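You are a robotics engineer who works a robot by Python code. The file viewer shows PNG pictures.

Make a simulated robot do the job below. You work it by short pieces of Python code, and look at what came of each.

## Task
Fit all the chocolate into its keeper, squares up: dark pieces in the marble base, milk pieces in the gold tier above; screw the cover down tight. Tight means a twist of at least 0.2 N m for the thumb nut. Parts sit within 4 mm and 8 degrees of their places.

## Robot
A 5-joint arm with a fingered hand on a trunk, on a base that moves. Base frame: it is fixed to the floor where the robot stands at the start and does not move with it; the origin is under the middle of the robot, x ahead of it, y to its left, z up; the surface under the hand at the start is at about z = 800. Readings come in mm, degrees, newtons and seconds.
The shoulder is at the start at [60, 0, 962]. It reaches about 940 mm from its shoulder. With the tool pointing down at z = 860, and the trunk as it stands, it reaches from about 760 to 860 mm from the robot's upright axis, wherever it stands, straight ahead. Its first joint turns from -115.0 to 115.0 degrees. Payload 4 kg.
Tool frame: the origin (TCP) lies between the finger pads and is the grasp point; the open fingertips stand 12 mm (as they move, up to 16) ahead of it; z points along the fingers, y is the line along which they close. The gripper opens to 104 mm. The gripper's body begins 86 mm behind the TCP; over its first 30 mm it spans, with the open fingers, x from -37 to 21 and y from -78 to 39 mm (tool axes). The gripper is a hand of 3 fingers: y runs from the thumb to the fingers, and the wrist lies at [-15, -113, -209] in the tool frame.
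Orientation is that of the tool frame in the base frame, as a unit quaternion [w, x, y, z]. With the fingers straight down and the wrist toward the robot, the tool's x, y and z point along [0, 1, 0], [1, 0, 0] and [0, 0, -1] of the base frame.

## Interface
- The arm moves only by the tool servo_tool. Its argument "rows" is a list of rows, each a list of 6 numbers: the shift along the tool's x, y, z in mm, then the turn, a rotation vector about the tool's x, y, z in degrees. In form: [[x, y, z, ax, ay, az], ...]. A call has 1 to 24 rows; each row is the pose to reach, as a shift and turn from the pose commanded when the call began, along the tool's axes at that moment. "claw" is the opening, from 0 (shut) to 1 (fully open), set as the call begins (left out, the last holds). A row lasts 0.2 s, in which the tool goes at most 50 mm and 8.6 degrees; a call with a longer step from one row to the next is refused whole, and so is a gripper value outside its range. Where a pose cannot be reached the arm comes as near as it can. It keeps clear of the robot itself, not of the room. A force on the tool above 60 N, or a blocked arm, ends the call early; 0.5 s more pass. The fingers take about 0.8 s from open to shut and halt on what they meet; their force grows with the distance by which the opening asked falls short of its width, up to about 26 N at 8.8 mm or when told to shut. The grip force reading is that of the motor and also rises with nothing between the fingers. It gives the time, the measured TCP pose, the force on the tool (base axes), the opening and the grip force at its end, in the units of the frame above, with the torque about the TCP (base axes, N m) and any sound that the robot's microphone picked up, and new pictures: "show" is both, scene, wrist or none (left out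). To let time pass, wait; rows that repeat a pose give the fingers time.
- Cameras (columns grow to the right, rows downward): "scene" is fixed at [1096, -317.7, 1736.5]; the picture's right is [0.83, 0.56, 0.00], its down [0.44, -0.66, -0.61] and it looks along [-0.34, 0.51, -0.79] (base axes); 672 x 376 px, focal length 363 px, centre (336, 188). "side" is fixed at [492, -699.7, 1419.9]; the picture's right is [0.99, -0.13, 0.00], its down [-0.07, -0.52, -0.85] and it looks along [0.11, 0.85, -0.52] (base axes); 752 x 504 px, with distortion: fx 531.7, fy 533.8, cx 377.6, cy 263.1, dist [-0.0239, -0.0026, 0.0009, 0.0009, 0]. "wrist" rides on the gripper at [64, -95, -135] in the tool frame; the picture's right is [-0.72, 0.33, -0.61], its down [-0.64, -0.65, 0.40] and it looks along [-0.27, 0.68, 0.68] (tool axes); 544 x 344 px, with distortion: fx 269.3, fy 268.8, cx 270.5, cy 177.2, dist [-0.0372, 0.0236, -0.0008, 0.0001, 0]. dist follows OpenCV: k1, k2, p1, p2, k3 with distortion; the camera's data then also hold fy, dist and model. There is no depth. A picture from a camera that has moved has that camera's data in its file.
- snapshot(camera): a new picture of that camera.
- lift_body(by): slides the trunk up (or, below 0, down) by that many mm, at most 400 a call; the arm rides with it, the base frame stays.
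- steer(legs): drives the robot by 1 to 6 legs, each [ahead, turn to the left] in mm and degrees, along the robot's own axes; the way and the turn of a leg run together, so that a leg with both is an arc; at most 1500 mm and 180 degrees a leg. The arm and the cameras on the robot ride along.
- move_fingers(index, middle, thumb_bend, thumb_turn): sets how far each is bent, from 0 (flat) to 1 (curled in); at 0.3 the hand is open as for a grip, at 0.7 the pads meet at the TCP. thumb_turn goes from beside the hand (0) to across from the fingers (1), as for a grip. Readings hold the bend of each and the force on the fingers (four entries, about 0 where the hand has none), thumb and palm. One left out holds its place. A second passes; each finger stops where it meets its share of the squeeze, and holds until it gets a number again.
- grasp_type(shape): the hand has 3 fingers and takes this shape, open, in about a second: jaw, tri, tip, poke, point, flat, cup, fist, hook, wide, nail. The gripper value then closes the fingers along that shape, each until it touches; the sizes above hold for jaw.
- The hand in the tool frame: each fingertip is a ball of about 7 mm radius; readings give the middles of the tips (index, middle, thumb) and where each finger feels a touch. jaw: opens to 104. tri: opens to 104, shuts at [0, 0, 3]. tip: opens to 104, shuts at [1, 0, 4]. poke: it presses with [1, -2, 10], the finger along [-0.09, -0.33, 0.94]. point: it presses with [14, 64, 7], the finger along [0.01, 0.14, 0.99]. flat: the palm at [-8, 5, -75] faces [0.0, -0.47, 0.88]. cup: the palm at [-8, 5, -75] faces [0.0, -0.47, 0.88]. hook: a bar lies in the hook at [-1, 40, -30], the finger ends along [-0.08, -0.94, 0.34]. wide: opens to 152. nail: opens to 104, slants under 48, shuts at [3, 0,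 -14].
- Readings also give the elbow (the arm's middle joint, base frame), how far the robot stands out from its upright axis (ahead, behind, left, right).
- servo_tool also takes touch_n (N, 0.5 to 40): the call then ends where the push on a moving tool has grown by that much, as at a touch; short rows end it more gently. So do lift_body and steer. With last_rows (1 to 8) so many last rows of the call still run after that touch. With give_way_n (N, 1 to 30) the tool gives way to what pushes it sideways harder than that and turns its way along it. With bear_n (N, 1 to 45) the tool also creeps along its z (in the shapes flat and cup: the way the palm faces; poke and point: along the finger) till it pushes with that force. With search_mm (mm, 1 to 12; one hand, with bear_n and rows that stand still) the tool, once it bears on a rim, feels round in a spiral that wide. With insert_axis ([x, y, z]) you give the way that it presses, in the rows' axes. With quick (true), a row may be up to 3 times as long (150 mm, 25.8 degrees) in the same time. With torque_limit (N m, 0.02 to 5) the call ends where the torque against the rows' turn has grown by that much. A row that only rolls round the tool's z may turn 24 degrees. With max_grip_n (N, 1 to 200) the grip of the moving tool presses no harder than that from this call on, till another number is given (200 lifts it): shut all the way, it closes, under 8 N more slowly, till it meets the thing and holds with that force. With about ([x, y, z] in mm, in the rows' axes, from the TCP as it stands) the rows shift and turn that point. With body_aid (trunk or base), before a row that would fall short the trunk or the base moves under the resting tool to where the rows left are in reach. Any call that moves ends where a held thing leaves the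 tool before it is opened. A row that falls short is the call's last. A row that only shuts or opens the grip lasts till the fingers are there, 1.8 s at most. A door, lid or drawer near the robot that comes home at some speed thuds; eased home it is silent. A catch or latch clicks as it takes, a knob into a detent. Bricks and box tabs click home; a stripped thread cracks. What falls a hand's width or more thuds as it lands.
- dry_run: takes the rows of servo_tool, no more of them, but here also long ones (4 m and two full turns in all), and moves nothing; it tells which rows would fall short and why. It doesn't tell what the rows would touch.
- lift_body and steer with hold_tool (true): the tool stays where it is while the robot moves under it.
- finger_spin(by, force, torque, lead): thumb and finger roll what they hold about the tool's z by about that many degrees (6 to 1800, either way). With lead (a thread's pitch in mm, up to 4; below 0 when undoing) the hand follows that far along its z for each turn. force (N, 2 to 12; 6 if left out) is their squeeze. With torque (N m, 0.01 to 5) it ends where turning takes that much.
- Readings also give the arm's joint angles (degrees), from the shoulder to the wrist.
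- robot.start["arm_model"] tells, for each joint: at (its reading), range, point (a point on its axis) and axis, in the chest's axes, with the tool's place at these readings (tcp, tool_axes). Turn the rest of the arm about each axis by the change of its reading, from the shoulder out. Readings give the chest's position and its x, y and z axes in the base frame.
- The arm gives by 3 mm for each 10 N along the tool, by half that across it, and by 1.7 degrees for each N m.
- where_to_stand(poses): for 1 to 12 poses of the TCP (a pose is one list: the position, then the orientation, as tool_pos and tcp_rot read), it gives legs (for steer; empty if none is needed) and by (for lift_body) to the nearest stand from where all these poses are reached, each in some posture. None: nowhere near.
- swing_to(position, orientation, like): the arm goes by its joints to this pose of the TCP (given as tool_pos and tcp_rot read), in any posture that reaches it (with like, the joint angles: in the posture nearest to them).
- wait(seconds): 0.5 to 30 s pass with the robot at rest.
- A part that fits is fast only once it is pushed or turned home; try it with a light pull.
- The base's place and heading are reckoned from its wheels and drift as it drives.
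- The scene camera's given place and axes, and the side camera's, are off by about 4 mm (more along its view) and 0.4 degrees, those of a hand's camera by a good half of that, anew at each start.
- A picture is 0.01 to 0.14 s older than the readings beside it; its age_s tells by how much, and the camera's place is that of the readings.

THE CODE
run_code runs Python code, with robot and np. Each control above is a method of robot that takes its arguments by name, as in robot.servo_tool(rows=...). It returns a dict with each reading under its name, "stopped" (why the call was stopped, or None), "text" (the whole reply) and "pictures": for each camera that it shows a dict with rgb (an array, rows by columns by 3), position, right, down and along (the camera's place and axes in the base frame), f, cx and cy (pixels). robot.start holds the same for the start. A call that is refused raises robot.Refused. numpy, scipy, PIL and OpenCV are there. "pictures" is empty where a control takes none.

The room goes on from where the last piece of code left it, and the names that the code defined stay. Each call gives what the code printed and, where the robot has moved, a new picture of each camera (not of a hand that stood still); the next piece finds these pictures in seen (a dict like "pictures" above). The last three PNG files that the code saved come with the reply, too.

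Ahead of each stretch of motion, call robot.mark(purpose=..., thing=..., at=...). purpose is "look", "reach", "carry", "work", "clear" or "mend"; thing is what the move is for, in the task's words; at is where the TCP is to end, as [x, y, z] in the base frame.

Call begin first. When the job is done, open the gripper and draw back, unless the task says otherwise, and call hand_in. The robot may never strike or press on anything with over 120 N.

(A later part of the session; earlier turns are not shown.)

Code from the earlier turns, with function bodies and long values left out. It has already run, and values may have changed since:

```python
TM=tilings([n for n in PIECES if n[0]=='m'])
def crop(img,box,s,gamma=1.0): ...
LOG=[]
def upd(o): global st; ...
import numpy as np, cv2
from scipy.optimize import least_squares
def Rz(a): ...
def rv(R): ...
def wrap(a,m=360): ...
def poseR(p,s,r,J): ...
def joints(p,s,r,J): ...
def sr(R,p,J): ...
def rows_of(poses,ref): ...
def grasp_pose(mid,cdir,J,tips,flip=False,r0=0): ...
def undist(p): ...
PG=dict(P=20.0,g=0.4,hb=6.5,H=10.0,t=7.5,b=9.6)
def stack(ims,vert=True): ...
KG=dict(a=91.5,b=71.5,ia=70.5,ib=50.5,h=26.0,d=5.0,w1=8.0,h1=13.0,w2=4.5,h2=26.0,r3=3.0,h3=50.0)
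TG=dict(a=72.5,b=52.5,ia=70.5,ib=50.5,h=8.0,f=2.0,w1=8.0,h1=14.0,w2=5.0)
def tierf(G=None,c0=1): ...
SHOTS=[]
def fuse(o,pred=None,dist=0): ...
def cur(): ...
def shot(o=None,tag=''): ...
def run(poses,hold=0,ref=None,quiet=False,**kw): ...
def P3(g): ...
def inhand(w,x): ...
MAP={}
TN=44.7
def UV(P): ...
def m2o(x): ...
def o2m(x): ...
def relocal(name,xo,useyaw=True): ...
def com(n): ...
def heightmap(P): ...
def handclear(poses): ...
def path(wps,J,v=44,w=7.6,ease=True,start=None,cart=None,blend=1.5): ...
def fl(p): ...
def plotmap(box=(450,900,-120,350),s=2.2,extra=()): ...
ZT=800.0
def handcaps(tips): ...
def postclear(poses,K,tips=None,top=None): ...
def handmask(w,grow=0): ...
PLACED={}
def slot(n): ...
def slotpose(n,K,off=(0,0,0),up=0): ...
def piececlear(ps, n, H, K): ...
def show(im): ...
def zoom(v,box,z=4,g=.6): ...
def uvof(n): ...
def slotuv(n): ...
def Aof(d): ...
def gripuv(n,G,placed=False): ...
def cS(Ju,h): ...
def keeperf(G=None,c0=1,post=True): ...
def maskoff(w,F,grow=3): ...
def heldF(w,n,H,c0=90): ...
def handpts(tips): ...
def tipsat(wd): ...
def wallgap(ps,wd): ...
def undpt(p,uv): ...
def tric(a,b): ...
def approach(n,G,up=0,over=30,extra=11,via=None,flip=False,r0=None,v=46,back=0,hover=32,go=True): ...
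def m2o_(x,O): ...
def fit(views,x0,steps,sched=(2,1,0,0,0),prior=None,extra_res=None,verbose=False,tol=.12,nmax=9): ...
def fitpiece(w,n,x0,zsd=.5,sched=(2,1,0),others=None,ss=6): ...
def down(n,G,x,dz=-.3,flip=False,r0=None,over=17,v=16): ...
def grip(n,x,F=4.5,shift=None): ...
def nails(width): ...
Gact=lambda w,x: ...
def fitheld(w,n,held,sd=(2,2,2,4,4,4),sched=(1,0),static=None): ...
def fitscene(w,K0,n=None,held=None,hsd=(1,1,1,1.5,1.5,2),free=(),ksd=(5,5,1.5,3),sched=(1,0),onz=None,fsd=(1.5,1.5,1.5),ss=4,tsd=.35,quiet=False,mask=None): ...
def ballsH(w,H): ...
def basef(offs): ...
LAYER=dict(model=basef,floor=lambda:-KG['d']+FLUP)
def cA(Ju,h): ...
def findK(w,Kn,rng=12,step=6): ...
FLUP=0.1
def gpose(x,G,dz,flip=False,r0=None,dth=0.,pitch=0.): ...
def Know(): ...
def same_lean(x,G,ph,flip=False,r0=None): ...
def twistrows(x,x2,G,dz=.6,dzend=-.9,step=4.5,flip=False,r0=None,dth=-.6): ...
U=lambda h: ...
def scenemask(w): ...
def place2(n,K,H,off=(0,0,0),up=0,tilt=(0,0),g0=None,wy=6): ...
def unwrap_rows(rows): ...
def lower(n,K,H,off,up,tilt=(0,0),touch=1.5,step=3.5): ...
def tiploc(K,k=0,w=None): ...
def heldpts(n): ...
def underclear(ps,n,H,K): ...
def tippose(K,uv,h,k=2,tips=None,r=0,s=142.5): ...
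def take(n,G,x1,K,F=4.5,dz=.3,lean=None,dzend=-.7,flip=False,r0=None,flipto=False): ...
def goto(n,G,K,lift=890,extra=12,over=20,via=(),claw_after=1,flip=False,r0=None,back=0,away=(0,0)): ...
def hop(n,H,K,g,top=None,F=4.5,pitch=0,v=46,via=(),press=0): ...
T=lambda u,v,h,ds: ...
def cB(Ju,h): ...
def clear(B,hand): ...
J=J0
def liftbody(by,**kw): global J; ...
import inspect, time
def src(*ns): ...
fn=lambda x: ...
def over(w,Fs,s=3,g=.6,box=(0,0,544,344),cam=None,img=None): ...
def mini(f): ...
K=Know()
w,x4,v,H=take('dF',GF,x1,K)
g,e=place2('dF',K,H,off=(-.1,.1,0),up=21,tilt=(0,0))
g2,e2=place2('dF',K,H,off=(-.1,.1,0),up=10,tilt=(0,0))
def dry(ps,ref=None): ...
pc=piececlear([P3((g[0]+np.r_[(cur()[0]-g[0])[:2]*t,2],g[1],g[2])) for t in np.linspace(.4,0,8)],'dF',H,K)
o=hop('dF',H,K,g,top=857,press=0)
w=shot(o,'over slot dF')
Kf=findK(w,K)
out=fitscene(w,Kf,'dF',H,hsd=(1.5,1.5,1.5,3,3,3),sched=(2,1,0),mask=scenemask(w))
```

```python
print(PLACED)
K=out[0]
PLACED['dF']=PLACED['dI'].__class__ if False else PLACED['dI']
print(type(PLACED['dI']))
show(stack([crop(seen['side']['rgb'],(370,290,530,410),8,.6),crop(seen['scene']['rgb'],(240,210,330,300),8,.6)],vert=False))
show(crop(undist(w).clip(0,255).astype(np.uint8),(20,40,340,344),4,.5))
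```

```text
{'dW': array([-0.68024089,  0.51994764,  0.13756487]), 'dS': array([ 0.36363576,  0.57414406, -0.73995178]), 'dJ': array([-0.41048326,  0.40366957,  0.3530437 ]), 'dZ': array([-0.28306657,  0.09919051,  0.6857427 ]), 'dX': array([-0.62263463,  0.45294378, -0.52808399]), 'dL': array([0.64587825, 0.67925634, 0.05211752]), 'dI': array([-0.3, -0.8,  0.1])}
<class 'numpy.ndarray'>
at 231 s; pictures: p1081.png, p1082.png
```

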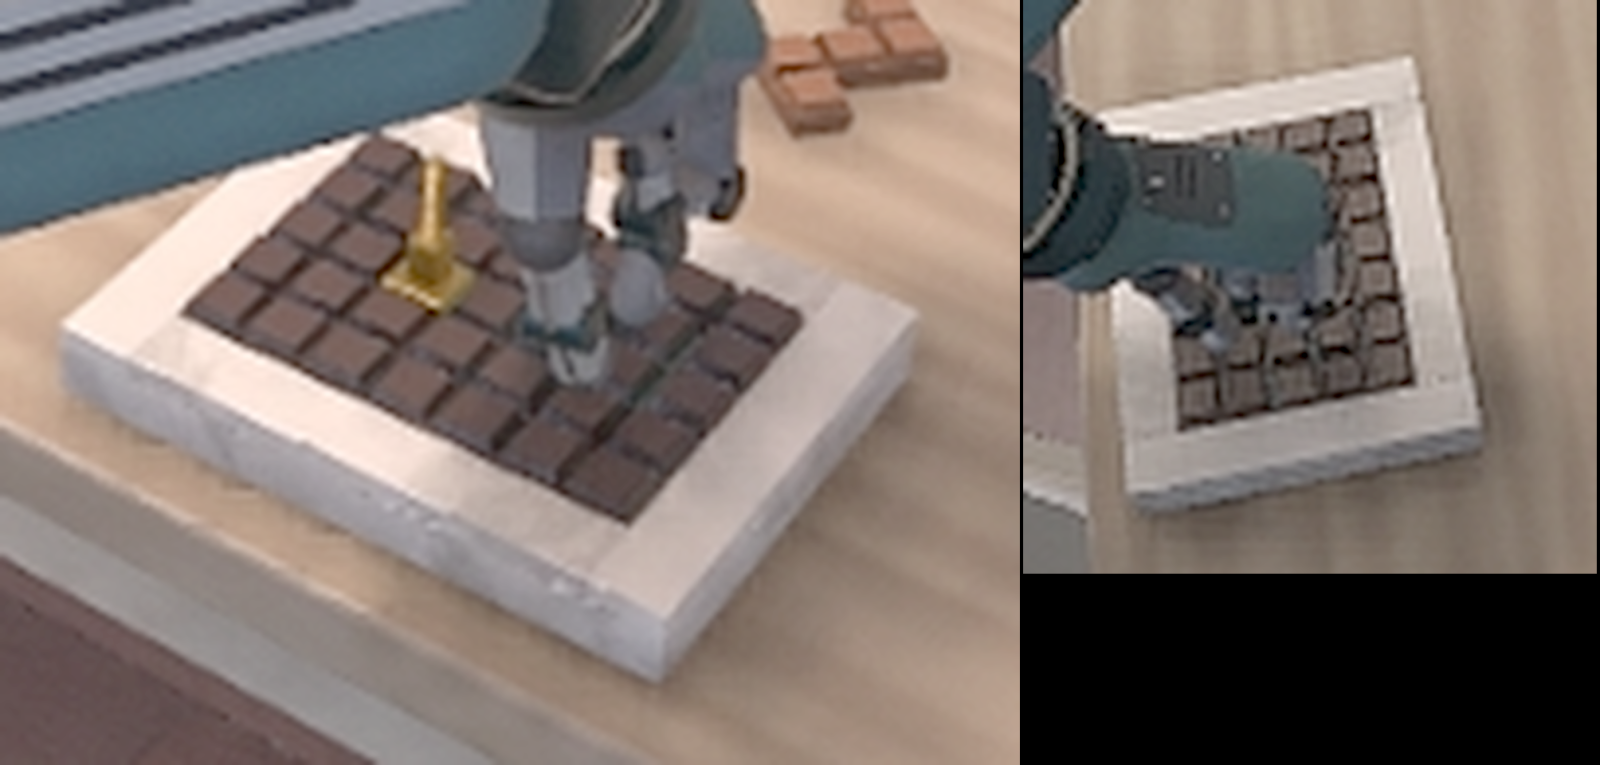

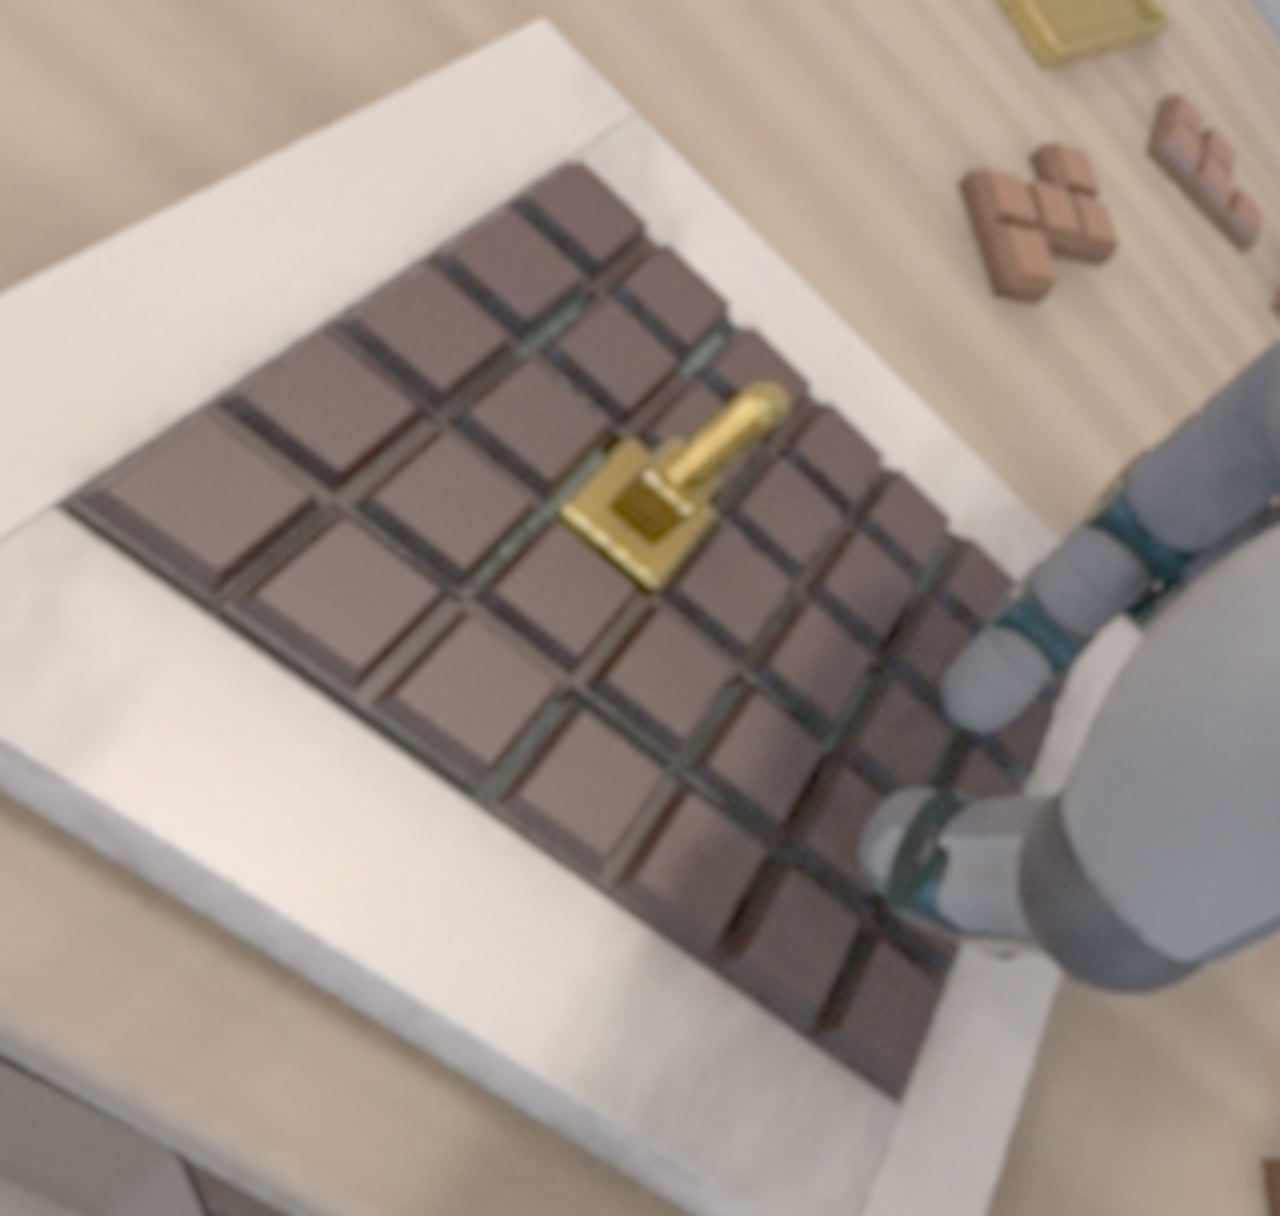

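```python
PLACED['dF']=np.array([-.1,.1,0.])
out=fitscene(w,K,free=['dF','dL','dI','dX','dZ'],sched=(1,0),mask=scenemask(w)); K=out[0]; print(out[2])
for k,a in out[2].items(): PLACED[k]=a
# full 6-dof check of F
off=PLACED.pop('dF'); x=slotpose('dF',K,off); Hh=inhand(w,x)+(com('dF'),)
o2=fitscene(w,K,'dF',Hh,hsd=(2,2,2,4,4,3),sched=(1,0),mask=scenemask(w)); PLACED['dF']=off
show(o2[3].pic(2,.6))
print(LAYER, KG, TG, PG, FLUP)
```

```text
pocket [699.48   3.56 825.61 -42.66] lean [-0.31 -0.05] rms 1.7
  dF [-0.35 -0.91 -1.23] sd [0.05 0.05 0.12]
  dL [0.95 0.74 0.28] sd [0.05 0.07 0.23]
  dI [-0.34 -0.86 -0.6 ] sd [0.03 0.03 0.08]
  dX [-0.46  0.42 -0.81] sd [0.04 0.03 0.12]
  dZ [-0.4   0.15  0.43] sd [0.02 0.02 0.06]
{'dF': array([-0.34859545, -0.91409685, -1.23278836]), 'dL': array([0.95477973, 0.74186448, 0.27958369]), 'dI': array([-0.33697828, -0.85935702, -0.60098855]), 'dX': array([-0.45542248,  0.41574206, -0.80942932]), 'dZ': array([-0.39780661,  0.15233751,  0.42992085])}
pocket [699.48   3.57 825.61 -42.66] lean [-0.31 -0.05] rms 1.7
 held moved [-0.43  0.72  1.12  1.11 -0.51  0.75] sd [0.13 0.24 0.28 0.58 0.47 0.29]
 off slot (du,dv,dyaw,up,tilt u,v) [-1.04 -1.16 -0.48  1.07  0.83  1.05] balls [[-5.7, -1.9, 30.5], [26.1, -0.5, 29.3]]
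{'model': <function basef at 0x7fef9db5d4e0>, 'floor': <function <lambda> at 0x7fef9db5d440>} {'a': 92.9, 'b': 73.25, 'ia': 70.5, 'ib': 50.6, 'h': 22.2, 'd': 6.8, 'w1': np.float64(9.4), 'h1': np.float64(10.74), 'w2': np.float64(4.6), 'h2': np.float64(25.66), 'r3': np.float64(2.65), 'h3': np.float64(50.64)} {'a': 73, 'b': 53, 'ia': 70.5, 'ib': 50.5, 'h': 11, 'f': 2.3, 'w1': 9.2, 'h1': 15.8, 'w2': 5.3} {'P': 20.0, 'g': 0.4, 'hb': 7.7, 'H': 11.9, 't': 7.42, 'b': 8.9} 0.1
at 231 s; pictures: p1083.png
```

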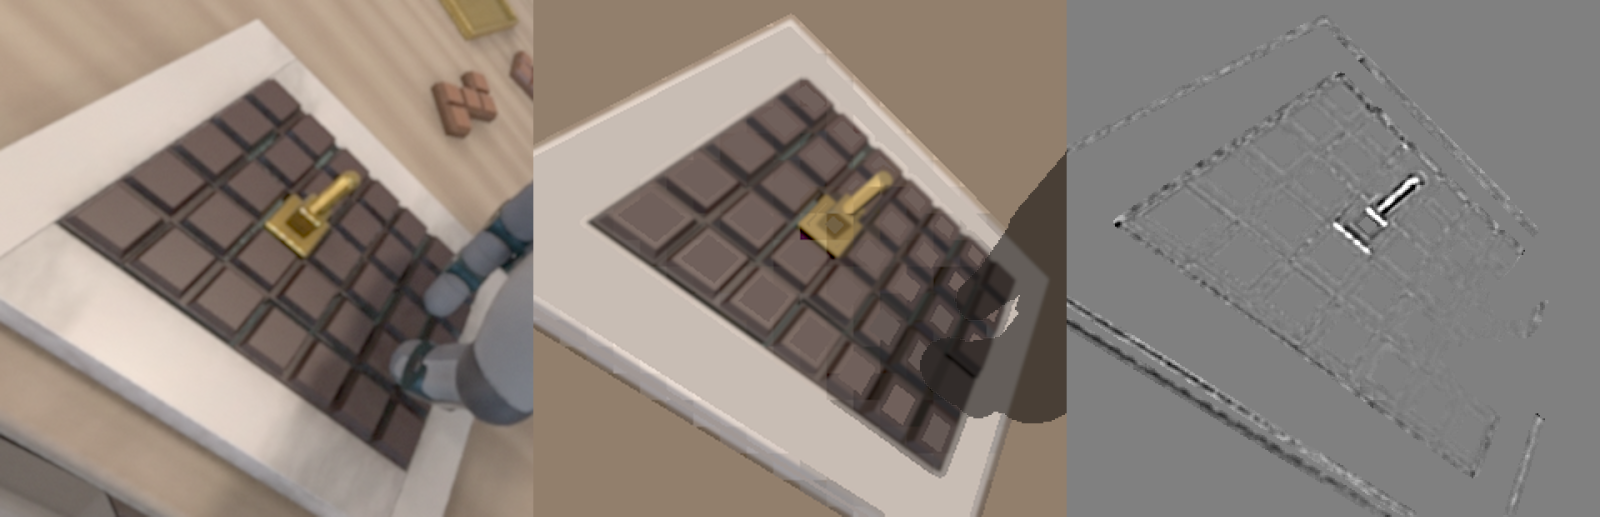

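```python
print(len(LOG),type(LOG[0]), list(LOG[-1].keys()) if isinstance(LOG[-1],dict) else LOG[-1])
s=''
for o in LOG:
    if o.get('finger_force',0)>1.2: s+='%.1f z%.0f w%.1f F%.1f%s | '%(o['time_s'],o['tool_pos'][2],o['width'],o['finger_force'],' STOP' if o.get('stopped') else '')
    else: s+='.' 
print(s)
print([ (x['tag']) for x in SHOTS][:70])
```

```text
123 <class 'dict'> ['stopped', 'text', 'time_s', 'tool_pos', 'tcp_rot', 'force', 'torque', 'width', 'finger_force', 'shape', 'bend', 'finger forces', 'fingertips', 'joint angles', 'elbow', "joints allow a turn about the tool's z of", 'trunk travel left (down, up)', 'robot x, y, heading', 'stands out', 'chest position', 'chest axes', 'stopped in row 13']
.......14.1 z812 w53.4 F6.2 | 15.7 z922 w53.9 F6.1 | ....28.4 z874 w13.6 F3.4 | 33.3 z867 w13.5 F3.3 | 35.5 z854 w11.3 F2.9 STOP | 37.6 z852 w11.9 F3.5 | 40.0 z814 w11.9 F3.2 | ...48.1 z814 w33.3 F4.9 | 49.5 z845 w32.5 F5.0 | .56.9 z868 w0.0 F5.0 | ..63.6 z813 w34.0 F1.9 | 65.5 z812 w36.6 F2.3 | 67.1 z812 w36.5 F2.0 STOP | 68.7 z820 w34.9 F1.9 | 71.7 z819 w33.0 F2.3 | 72.2 z815 w32.8 F2.1 | ..75.7 z812 w32.5 F4.1 | 78.3 z837 w33.8 F4.5 | 80.7 z843 w33.7 F4.6 | 83.0 z831 w33.5 F4.2 STOP | 83.9 z832 w33.5 F4.1 | .....99.2 z813 w32.2 F4.6 | 100.0 z813 w36.3 F4.2 | 100.8 z820 w36.2 F4.4 | 104.4 z838 w36.1 F4.6 | ..109.6 z831 w35.6 F2.9 | 111.7 z832 w33.9 F3.2 | .......129.1 z811 w57.4 F2.2 | 129.8 z811 w54.5 F4.2 | 133.0 z840 w54.5 F4.3 | 133.9 z839 w53.4 F5.0 | ..138.2 z834 w58.0 F4.9 | 141.5 z893 w55.0 F5.3 | 144.7 z844 w55.0 F4.9 | 145.9 z835 w55.0 F4.7 | 146.6 z835 w55.0 F4.8 | ......158.7 z813 w34.8 F2.4 | 160.5 z811 w36.0 F2.3 | 162.6 z848 w33.5 F3.1 | 163.3 z841 w33.3 F3.0 | 164.0 z841 w33.3 F3.2 | .........174.5 z812 w55.5 F4.5 | 176.5 z812 w53.8 F3.9 | 179.0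 z851 w54.7 F4.5 | 180.3 z836 w54.7 F4.8 | ...186.0 z813 w54.2 F4.5 | 188.3 z811 w54.4 F4.9 | 190.7 z851 w54.3 F4.4 | 192.0 z837 w53.9 F4.7 | 192.5 z837 w53.9 F4.0 | ......203.4 z812 w19.5 F4.9 | 204.2 z812 w18.8 F4.1 | 206.8 z848 w16.7 F4.7 | 207.9 z838 w16.7 F4.4 | 208.6 z837 w16.6 F4.9 | ......226.7 z813 w34.2 F5.1 | 227.5 z813 w34.8 F4.2 | 230.8 z853 w22.3 F4.4 STOP | 
Traceback (most recent call last):
  File "code171", line 7, in <module>
    print([ (x['tag']) for x in SHOTS][:70])
             ~^^^^^^^
KeyError: 'tag'
at 231 s; pictures: none, as the robot has not moved
```

```python
relocal('K',np.r_[K[:2],K[3]],useyaw=True); KZ=825.5; K=Know()
am=robot.start['arm_model']; print(am if len(str(am))<1800 else str(am)[:1800])
print('TM',len(TM),'J uv',UV(o2m(np.r_[J[:2],0])),J)
for n in MAP: print(n,UV(MAP[n][:2]).round(1),round(wrap(MAP[n][2]-TN+90),1),end=' | ')
print(); print(mini(poseR)); print(mini(sr)); print(mini(tierf)); print(mini(basef)); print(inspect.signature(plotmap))
```

```text
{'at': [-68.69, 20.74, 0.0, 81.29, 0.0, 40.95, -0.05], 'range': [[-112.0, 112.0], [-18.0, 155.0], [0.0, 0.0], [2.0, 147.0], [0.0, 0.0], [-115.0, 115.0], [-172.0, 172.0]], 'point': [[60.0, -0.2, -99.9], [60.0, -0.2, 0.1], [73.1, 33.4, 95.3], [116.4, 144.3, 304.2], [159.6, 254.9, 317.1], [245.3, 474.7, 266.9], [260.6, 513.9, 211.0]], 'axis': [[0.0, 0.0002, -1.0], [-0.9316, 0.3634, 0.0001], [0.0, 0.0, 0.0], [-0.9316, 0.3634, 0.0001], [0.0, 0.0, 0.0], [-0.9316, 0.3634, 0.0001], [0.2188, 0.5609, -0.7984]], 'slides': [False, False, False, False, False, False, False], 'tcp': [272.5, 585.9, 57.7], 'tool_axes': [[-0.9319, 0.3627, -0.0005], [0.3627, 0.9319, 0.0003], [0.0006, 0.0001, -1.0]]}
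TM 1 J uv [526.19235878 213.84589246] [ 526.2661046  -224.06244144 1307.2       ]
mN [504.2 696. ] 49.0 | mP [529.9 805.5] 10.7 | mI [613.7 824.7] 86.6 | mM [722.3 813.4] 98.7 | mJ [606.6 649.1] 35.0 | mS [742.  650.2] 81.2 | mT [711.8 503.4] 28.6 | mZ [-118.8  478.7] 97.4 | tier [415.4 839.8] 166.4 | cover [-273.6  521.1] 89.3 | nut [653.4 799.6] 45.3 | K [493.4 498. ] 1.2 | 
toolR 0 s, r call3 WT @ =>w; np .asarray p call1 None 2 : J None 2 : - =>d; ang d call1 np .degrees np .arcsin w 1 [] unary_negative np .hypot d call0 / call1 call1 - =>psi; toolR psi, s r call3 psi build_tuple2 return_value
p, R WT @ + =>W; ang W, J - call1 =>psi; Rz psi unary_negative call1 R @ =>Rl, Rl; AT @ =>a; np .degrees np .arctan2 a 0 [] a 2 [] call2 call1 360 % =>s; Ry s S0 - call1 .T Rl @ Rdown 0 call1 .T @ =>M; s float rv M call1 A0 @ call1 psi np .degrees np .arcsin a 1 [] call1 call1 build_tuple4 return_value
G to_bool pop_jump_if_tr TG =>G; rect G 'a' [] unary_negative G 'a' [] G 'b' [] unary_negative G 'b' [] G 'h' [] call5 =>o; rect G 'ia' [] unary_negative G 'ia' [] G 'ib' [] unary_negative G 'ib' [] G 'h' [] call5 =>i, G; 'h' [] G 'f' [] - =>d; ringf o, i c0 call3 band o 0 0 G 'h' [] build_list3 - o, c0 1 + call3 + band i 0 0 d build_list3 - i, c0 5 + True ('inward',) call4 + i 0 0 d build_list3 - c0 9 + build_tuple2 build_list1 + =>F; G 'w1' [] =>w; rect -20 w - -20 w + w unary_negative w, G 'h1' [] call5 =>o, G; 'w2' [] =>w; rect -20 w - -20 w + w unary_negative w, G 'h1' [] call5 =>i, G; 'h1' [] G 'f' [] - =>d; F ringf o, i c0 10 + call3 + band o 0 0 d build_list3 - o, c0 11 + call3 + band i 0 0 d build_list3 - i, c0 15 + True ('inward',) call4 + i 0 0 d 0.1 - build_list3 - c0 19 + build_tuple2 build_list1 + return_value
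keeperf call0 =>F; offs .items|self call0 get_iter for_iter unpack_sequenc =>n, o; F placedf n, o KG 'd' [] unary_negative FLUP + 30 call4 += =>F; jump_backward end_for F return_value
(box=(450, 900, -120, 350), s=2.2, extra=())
at 231 s; pictures: none, as the robot has not moved
```

```python
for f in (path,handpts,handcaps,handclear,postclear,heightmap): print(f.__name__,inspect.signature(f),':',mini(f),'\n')
```

```text
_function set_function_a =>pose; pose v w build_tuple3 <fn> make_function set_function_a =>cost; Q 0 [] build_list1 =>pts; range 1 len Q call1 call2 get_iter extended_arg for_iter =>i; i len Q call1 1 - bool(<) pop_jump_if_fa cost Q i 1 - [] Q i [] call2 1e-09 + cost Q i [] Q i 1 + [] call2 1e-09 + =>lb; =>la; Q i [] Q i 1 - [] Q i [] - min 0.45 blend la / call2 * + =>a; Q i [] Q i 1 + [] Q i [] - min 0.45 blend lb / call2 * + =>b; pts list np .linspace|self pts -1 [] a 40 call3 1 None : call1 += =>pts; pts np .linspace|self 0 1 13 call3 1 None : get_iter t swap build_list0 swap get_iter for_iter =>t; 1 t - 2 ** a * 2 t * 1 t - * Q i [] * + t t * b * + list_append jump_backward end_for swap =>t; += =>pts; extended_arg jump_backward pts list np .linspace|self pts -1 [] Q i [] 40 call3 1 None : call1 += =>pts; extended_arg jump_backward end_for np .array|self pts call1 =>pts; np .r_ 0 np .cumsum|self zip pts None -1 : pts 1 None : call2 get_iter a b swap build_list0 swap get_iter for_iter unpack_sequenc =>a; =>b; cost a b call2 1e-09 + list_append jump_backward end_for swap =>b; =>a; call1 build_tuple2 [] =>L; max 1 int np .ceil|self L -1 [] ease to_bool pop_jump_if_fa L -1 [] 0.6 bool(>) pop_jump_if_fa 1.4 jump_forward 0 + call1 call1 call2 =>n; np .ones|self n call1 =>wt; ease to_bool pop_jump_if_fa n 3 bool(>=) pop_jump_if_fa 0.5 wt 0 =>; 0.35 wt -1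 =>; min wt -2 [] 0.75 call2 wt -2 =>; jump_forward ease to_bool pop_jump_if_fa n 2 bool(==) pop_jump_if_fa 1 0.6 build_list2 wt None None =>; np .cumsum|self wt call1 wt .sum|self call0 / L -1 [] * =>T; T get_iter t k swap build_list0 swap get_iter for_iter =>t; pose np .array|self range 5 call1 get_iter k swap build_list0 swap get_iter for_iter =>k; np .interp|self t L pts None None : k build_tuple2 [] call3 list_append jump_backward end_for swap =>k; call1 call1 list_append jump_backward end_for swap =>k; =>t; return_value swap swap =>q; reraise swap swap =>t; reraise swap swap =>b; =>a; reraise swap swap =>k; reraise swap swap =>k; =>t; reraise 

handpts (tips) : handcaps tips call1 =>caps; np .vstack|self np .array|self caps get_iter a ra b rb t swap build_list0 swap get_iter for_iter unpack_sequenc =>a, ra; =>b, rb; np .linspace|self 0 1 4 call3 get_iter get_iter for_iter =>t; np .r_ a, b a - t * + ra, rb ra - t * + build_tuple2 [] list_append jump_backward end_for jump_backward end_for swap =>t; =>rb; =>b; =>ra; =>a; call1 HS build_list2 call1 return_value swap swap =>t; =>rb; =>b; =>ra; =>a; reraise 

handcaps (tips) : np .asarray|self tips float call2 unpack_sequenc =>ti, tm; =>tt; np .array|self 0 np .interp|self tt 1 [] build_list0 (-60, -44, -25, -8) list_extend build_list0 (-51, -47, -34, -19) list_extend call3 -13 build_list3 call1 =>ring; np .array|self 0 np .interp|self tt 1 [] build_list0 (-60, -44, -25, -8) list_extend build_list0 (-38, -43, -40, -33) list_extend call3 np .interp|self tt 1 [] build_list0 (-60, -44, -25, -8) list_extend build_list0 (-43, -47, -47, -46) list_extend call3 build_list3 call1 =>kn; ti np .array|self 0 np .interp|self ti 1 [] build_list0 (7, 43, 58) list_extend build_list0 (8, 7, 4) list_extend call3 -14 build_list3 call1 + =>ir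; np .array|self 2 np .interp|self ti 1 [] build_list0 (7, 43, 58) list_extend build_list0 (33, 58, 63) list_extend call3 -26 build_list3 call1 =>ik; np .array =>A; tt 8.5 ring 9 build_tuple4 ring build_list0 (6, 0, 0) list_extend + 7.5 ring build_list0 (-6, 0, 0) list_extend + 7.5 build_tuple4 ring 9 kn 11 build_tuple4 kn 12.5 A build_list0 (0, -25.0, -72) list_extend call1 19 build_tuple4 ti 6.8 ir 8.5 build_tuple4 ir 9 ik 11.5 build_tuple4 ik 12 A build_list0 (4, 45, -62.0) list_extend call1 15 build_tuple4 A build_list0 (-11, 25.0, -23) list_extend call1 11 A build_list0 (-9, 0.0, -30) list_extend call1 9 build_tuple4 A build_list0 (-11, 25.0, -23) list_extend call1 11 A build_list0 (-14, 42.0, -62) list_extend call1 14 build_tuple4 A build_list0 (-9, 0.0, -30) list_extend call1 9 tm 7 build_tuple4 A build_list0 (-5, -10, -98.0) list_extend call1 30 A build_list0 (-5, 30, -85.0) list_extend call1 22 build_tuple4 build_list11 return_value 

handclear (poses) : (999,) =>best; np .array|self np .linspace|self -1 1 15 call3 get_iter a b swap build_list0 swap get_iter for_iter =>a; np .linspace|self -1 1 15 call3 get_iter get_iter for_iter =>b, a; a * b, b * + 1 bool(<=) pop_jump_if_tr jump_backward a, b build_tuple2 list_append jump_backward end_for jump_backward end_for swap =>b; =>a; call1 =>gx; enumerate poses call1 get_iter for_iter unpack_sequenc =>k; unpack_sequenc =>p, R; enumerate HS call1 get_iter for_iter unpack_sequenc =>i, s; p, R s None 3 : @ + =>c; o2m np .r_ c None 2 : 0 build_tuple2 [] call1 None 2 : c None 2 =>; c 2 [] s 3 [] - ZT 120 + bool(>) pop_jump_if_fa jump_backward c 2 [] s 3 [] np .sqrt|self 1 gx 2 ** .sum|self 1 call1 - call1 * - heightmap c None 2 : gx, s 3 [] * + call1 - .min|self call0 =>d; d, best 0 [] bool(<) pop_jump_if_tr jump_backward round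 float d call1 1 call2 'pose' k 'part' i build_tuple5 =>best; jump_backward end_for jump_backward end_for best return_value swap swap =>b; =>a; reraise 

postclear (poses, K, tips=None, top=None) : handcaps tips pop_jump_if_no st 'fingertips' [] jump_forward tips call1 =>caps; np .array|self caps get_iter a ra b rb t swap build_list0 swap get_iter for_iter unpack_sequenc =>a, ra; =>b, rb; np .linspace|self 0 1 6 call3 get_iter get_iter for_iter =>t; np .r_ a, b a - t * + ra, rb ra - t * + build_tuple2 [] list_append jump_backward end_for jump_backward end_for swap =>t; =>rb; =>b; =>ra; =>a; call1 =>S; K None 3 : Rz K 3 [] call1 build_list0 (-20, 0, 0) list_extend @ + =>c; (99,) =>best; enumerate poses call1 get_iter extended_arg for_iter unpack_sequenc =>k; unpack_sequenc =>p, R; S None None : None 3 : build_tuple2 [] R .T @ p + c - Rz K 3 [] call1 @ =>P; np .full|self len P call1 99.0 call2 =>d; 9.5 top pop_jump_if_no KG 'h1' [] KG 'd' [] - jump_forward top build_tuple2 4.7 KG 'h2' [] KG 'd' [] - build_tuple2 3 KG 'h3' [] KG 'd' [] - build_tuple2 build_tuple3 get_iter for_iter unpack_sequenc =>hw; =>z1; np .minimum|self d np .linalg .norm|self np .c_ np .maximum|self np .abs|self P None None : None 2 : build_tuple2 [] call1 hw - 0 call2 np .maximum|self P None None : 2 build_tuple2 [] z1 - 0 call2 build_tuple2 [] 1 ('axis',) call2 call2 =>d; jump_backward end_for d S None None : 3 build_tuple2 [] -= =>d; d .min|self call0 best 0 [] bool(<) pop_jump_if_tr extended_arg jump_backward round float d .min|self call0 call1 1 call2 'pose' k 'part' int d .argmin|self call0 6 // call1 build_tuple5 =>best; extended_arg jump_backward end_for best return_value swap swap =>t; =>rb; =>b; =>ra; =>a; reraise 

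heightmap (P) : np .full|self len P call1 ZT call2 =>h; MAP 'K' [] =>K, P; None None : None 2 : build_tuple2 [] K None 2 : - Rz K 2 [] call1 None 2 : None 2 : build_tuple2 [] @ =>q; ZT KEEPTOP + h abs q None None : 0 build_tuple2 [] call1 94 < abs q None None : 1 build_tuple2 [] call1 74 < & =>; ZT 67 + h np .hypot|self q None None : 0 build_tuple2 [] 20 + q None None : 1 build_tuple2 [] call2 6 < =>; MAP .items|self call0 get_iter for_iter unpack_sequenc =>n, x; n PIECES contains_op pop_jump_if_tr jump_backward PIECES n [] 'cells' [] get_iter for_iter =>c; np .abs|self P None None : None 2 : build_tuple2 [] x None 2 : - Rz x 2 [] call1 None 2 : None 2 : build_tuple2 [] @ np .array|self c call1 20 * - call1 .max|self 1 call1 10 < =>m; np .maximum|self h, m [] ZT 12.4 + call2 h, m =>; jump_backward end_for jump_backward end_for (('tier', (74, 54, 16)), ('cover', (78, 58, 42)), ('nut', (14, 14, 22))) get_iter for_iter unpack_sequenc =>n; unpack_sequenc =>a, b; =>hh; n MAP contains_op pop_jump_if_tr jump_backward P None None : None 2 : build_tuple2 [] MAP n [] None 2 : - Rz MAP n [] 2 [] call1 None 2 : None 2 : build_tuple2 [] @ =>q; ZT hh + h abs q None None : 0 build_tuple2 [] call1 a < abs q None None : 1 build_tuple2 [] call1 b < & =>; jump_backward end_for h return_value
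at 231 s; pictures: none, as the robot has not moved
```

```python
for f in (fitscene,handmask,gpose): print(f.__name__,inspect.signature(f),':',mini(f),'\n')
for c in fitscene.__code__.co_consts:
    if hasattr(c,'co_code'): print(c.co_name,':',mini(c),'\n')
```

```text
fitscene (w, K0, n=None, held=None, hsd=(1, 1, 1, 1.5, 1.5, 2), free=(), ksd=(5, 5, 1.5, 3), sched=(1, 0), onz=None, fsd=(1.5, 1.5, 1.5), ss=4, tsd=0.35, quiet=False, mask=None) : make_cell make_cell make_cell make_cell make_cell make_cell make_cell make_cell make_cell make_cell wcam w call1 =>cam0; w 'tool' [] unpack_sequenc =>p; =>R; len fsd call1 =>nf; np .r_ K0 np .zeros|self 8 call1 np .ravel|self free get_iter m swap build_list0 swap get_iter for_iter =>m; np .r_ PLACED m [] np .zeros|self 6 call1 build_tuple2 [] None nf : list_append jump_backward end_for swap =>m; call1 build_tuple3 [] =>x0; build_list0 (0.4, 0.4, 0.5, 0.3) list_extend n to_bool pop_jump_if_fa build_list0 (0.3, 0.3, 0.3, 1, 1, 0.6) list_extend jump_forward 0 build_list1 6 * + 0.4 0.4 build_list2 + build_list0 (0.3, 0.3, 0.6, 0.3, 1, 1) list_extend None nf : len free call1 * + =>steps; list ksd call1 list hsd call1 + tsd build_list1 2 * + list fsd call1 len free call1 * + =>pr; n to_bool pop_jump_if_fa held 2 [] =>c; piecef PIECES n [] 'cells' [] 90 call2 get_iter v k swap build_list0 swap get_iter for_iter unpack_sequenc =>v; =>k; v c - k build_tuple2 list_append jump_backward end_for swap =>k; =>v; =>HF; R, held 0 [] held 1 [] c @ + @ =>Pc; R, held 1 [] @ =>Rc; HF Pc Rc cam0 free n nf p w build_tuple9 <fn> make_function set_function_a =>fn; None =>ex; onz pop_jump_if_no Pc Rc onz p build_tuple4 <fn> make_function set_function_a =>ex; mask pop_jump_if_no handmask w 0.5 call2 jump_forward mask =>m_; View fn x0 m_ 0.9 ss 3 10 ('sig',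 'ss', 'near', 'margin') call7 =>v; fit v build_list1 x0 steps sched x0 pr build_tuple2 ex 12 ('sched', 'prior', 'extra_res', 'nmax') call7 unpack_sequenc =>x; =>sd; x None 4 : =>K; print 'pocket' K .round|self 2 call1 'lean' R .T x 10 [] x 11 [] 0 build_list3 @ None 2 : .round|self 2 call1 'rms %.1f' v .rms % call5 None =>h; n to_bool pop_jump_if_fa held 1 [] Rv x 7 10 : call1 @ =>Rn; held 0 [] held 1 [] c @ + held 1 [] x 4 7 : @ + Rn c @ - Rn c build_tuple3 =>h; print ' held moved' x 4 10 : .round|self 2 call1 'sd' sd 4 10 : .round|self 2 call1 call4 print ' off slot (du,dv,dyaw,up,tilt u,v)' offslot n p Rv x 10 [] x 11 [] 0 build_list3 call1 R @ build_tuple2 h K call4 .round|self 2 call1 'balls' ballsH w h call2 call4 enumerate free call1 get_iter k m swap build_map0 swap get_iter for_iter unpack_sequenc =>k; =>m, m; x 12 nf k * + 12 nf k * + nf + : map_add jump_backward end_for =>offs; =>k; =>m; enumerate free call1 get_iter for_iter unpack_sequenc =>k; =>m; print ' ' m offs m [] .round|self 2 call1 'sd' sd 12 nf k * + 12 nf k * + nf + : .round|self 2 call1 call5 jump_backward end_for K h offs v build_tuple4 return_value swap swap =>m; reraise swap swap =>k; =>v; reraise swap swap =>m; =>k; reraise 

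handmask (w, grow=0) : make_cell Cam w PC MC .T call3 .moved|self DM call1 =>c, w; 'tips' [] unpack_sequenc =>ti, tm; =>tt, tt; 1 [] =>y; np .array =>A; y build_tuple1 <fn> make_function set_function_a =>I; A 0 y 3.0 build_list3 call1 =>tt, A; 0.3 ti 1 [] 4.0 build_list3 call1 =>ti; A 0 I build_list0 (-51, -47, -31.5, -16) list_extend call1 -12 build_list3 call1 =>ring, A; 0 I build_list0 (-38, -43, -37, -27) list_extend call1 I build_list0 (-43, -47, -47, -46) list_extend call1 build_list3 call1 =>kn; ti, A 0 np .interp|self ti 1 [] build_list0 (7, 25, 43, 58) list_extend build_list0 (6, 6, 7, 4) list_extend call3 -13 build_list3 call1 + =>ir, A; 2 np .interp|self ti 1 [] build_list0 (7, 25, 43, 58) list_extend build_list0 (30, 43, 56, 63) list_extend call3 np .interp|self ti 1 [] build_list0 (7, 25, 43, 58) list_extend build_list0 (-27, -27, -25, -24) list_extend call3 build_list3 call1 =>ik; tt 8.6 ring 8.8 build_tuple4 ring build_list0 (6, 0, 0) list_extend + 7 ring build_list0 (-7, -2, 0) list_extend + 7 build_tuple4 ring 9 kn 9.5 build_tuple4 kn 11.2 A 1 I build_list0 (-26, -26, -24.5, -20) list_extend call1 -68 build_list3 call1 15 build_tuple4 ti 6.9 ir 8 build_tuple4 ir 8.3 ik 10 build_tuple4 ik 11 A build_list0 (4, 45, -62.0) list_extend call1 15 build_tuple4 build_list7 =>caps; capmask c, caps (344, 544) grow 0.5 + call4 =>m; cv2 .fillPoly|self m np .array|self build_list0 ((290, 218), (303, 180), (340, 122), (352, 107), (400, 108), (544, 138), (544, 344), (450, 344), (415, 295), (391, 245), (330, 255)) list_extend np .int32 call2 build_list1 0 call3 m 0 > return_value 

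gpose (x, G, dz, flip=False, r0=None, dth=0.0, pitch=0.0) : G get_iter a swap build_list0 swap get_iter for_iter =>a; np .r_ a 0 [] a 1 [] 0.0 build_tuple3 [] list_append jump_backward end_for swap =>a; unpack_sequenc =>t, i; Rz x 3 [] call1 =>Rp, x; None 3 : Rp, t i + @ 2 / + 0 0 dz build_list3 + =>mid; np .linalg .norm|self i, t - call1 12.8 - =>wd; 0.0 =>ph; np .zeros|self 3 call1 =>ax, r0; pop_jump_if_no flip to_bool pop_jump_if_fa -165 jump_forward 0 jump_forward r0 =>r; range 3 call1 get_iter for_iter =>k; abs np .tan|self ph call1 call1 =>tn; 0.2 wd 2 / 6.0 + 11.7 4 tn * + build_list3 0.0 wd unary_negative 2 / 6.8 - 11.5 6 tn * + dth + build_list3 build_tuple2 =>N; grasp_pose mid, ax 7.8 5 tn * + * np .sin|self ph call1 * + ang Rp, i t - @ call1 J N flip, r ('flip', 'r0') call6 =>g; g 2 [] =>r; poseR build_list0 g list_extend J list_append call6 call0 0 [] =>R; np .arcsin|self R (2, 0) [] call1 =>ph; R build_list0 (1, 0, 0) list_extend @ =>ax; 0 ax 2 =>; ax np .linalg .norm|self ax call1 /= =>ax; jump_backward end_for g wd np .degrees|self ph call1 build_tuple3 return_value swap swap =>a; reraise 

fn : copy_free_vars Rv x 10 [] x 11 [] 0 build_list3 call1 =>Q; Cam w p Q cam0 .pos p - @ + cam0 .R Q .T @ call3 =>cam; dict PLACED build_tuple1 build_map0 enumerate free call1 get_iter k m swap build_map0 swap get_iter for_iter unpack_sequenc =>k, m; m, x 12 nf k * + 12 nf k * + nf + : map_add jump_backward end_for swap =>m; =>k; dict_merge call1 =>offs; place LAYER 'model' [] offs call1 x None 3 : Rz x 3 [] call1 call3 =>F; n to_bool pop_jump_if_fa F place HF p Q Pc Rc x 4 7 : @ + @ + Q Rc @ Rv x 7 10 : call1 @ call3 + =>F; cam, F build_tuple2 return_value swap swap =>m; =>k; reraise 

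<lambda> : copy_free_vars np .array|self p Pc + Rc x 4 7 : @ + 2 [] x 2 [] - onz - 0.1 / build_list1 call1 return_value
at 231 s; pictures: none, as the robot has not moved
```

```python
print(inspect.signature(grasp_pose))
TG.update(a=73.3,b=53.35,ia=70.5,ib=50.5,h=10.5,f=2.4,w1=9.3,h1=15.3,w2=5.4)
def pushsim(x,rho2,c,v,n=60):
    """x=(x,y,yaw) of the centre of friction; c contact point (world), v its whole shift; sticking contact"""
    x=np.array(x,float); c=np.array(c,float); dv=np.array(v,float)/n
    for i in range(n):
        r=c-x[:2]; om=(r[0]*dv[1]-r[1]*dv[0])/(rho2+r@r); x[:2]+=dv-om*np.array([-r[1],r[0]]); x[2]+=np.degrees(om); c+=dv
    return x,c
T0=m2o(MAP['tier']); print('tier',T0.round(1),'K',K.round(1))
def tierplace(T):
    # rigid carry with the flip: tool over the tier's middle, then the pose over the post
    N=[[-2.5,60.5,11.0],[0,-61,11.3]]; az=T[2]+180+90
    g=grasp_pose(np.r_[T[:2],ZT],az,J,N); R,_=poseR(*g,J); Ht=(R.T@(np.r_[T[:2],ZT]-g[0]),R.T@Rz(T[2]))
    def f(q):
        R,_=poseR(q[:3],q[3],q[4],J); e=rv(R@Ht[1]@Rz(K[3]).T); return np.r_[(q[:3]+R@Ht[0]-np.r_[K[:2],831])*10,e]
    out=[]
    for r0 in (-165,165):
        q=least_squares(f,np.r_[K[:2],845,217,r0],bounds=([-9e3]*3+[100,-171],[9e3]*3+[260,171])); out.append((q.x[3:].round(1),q.fun[3:].round(1)))
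    return np.round(g[1:],1),round(np.degrees(np.arcsin(R[2,0])),1),out
Q=Rz(T0[2]+180)
for L in (45,55,65):
  for rho2 in (3500,5000,7500):
    c=T0[:2]+(Q@[-60,53.4,0])[:2]; x,_=pushsim(T0,rho2,c,(Q@Rz(9)@[0,-L,0])[:2]); print(L,rho2,'turn %.1f'%(x[2]-T0[2]),UV(o2m(x)).round(),tierplace(x))
```

```text
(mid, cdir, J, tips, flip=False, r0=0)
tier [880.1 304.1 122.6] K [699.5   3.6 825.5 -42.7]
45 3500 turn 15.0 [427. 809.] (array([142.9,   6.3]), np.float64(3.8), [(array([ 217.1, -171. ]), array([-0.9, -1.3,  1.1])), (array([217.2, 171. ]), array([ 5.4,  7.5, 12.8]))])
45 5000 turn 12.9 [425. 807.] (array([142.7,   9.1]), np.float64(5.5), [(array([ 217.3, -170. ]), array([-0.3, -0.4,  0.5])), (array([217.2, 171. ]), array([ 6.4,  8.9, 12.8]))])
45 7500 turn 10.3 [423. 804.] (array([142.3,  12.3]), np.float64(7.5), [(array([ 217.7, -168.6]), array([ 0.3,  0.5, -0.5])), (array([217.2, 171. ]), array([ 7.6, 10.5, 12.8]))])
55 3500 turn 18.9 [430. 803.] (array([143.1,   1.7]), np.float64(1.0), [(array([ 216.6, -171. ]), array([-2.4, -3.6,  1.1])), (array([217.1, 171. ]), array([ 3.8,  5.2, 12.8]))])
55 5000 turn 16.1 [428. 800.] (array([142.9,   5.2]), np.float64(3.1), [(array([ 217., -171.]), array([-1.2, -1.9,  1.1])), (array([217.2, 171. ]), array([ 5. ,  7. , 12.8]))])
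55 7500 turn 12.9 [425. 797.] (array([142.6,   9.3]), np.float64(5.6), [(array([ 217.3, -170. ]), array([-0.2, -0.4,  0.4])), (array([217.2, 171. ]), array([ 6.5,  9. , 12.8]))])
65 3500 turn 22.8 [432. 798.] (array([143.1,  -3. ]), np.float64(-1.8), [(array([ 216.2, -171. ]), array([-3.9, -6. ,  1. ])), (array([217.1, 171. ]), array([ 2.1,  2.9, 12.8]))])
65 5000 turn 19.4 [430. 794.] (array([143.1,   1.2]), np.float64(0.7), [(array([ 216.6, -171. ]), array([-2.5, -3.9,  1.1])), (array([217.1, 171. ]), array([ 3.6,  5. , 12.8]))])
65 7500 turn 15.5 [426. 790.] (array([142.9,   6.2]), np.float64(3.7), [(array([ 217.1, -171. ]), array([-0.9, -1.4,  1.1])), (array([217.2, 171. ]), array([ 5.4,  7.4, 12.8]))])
at 231 s; pictures: none, as the robot has not moved
```

```python
def shape(s):
    o=robot.grasp_type(shape=s); upd(o); fuse(dict(o,pictures={})); print('t=%.1f'%o['time_s'],s,o['stopped'],o['width'],o['fingertips'],o['bend'],cur()[0].round(1)); return o
robot.mark(purpose='reach',thing='gold tier',at=fl(np.r_[T0[:2],815]))
o=shape('wide')
```

```text
t=231.9 wide None 147.1 [[4.8, 80.2, -11.8], [-11.7, 76.9, -9.7], [-1.0, -82.2, -13.2]] [0.16, 0.2, 0.0, 1.0] [722.9 -31.4 852.6]
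at 232 s; pictures: scene, wrist, side
```

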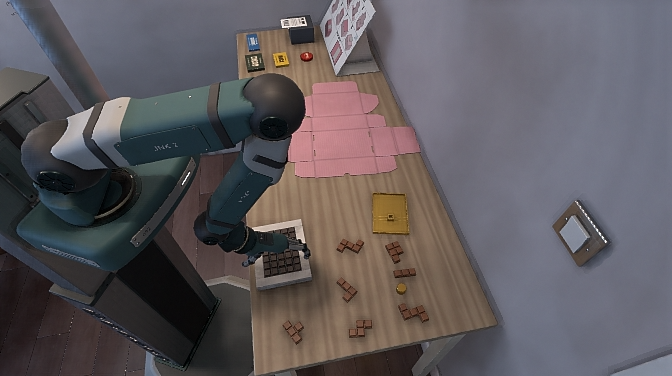

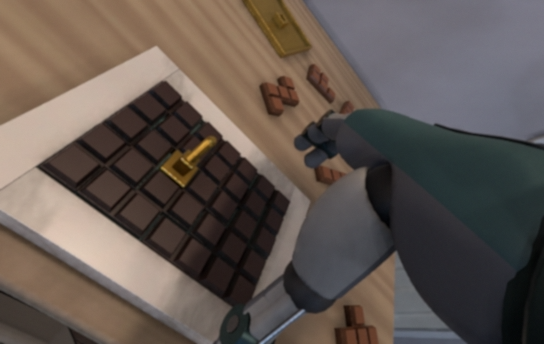

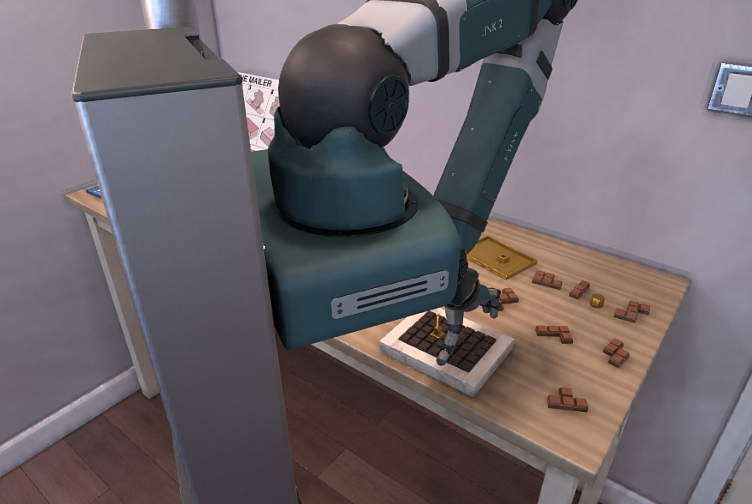

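```python
w=shot(None,'dark full')
m=np.ones((344,544),np.uint8); cv2.fillPoly(m,[np.array([(212,344),(218,305),(283,262),(305,200),(290,140),(330,105),(544,120),(544,344)],np.int32)],0); m=m>0
g_=undist(w); gold=(g_[...,0]>235)&(g_[...,1]>215)&(g_[...,2]<g_[...,1]-25); m&=~(cv2.dilate(gold.astype(np.uint8),np.ones((11,11)))>0)
off=PLACED.pop('dF'); x=slotpose('dF',K,off); Hh=inhand(w,x)+(com('dF'),)
o2=fitscene(w,K,'dF',Hh,hsd=(2,2,2,4,4,3),sched=(1,0),mask=m); PLACED['dF']=off; K=o2[0]
show(zoom(o2[3],(170,150,310,330),z=4,g=.5))
show(stack([crop(seen['side']['rgb'],(370,290,530,410),7,.6),crop(seen['scene']['rgb'],(240,210,330,300),7,.6)],vert=False))
```

```text
pocket [699.03   3.35 825.   -42.6 ] lean [-0.22 -0.04] rms 1.8
 held moved [-0.57  0.29  0.48 -0.21 -0.29  0.54] sd [0.16 0.16 0.26 0.27 0.41 0.2 ]
 off slot (du,dv,dyaw,up,tilt u,v) [-0.46 -0.94 -0.75  0.93  0.51 -0.25] balls [[-70.4, -2.3, 46.5], [91.9, 4.6, 44.8]]
at 232 s; pictures: p1084.png, p1085.png
```

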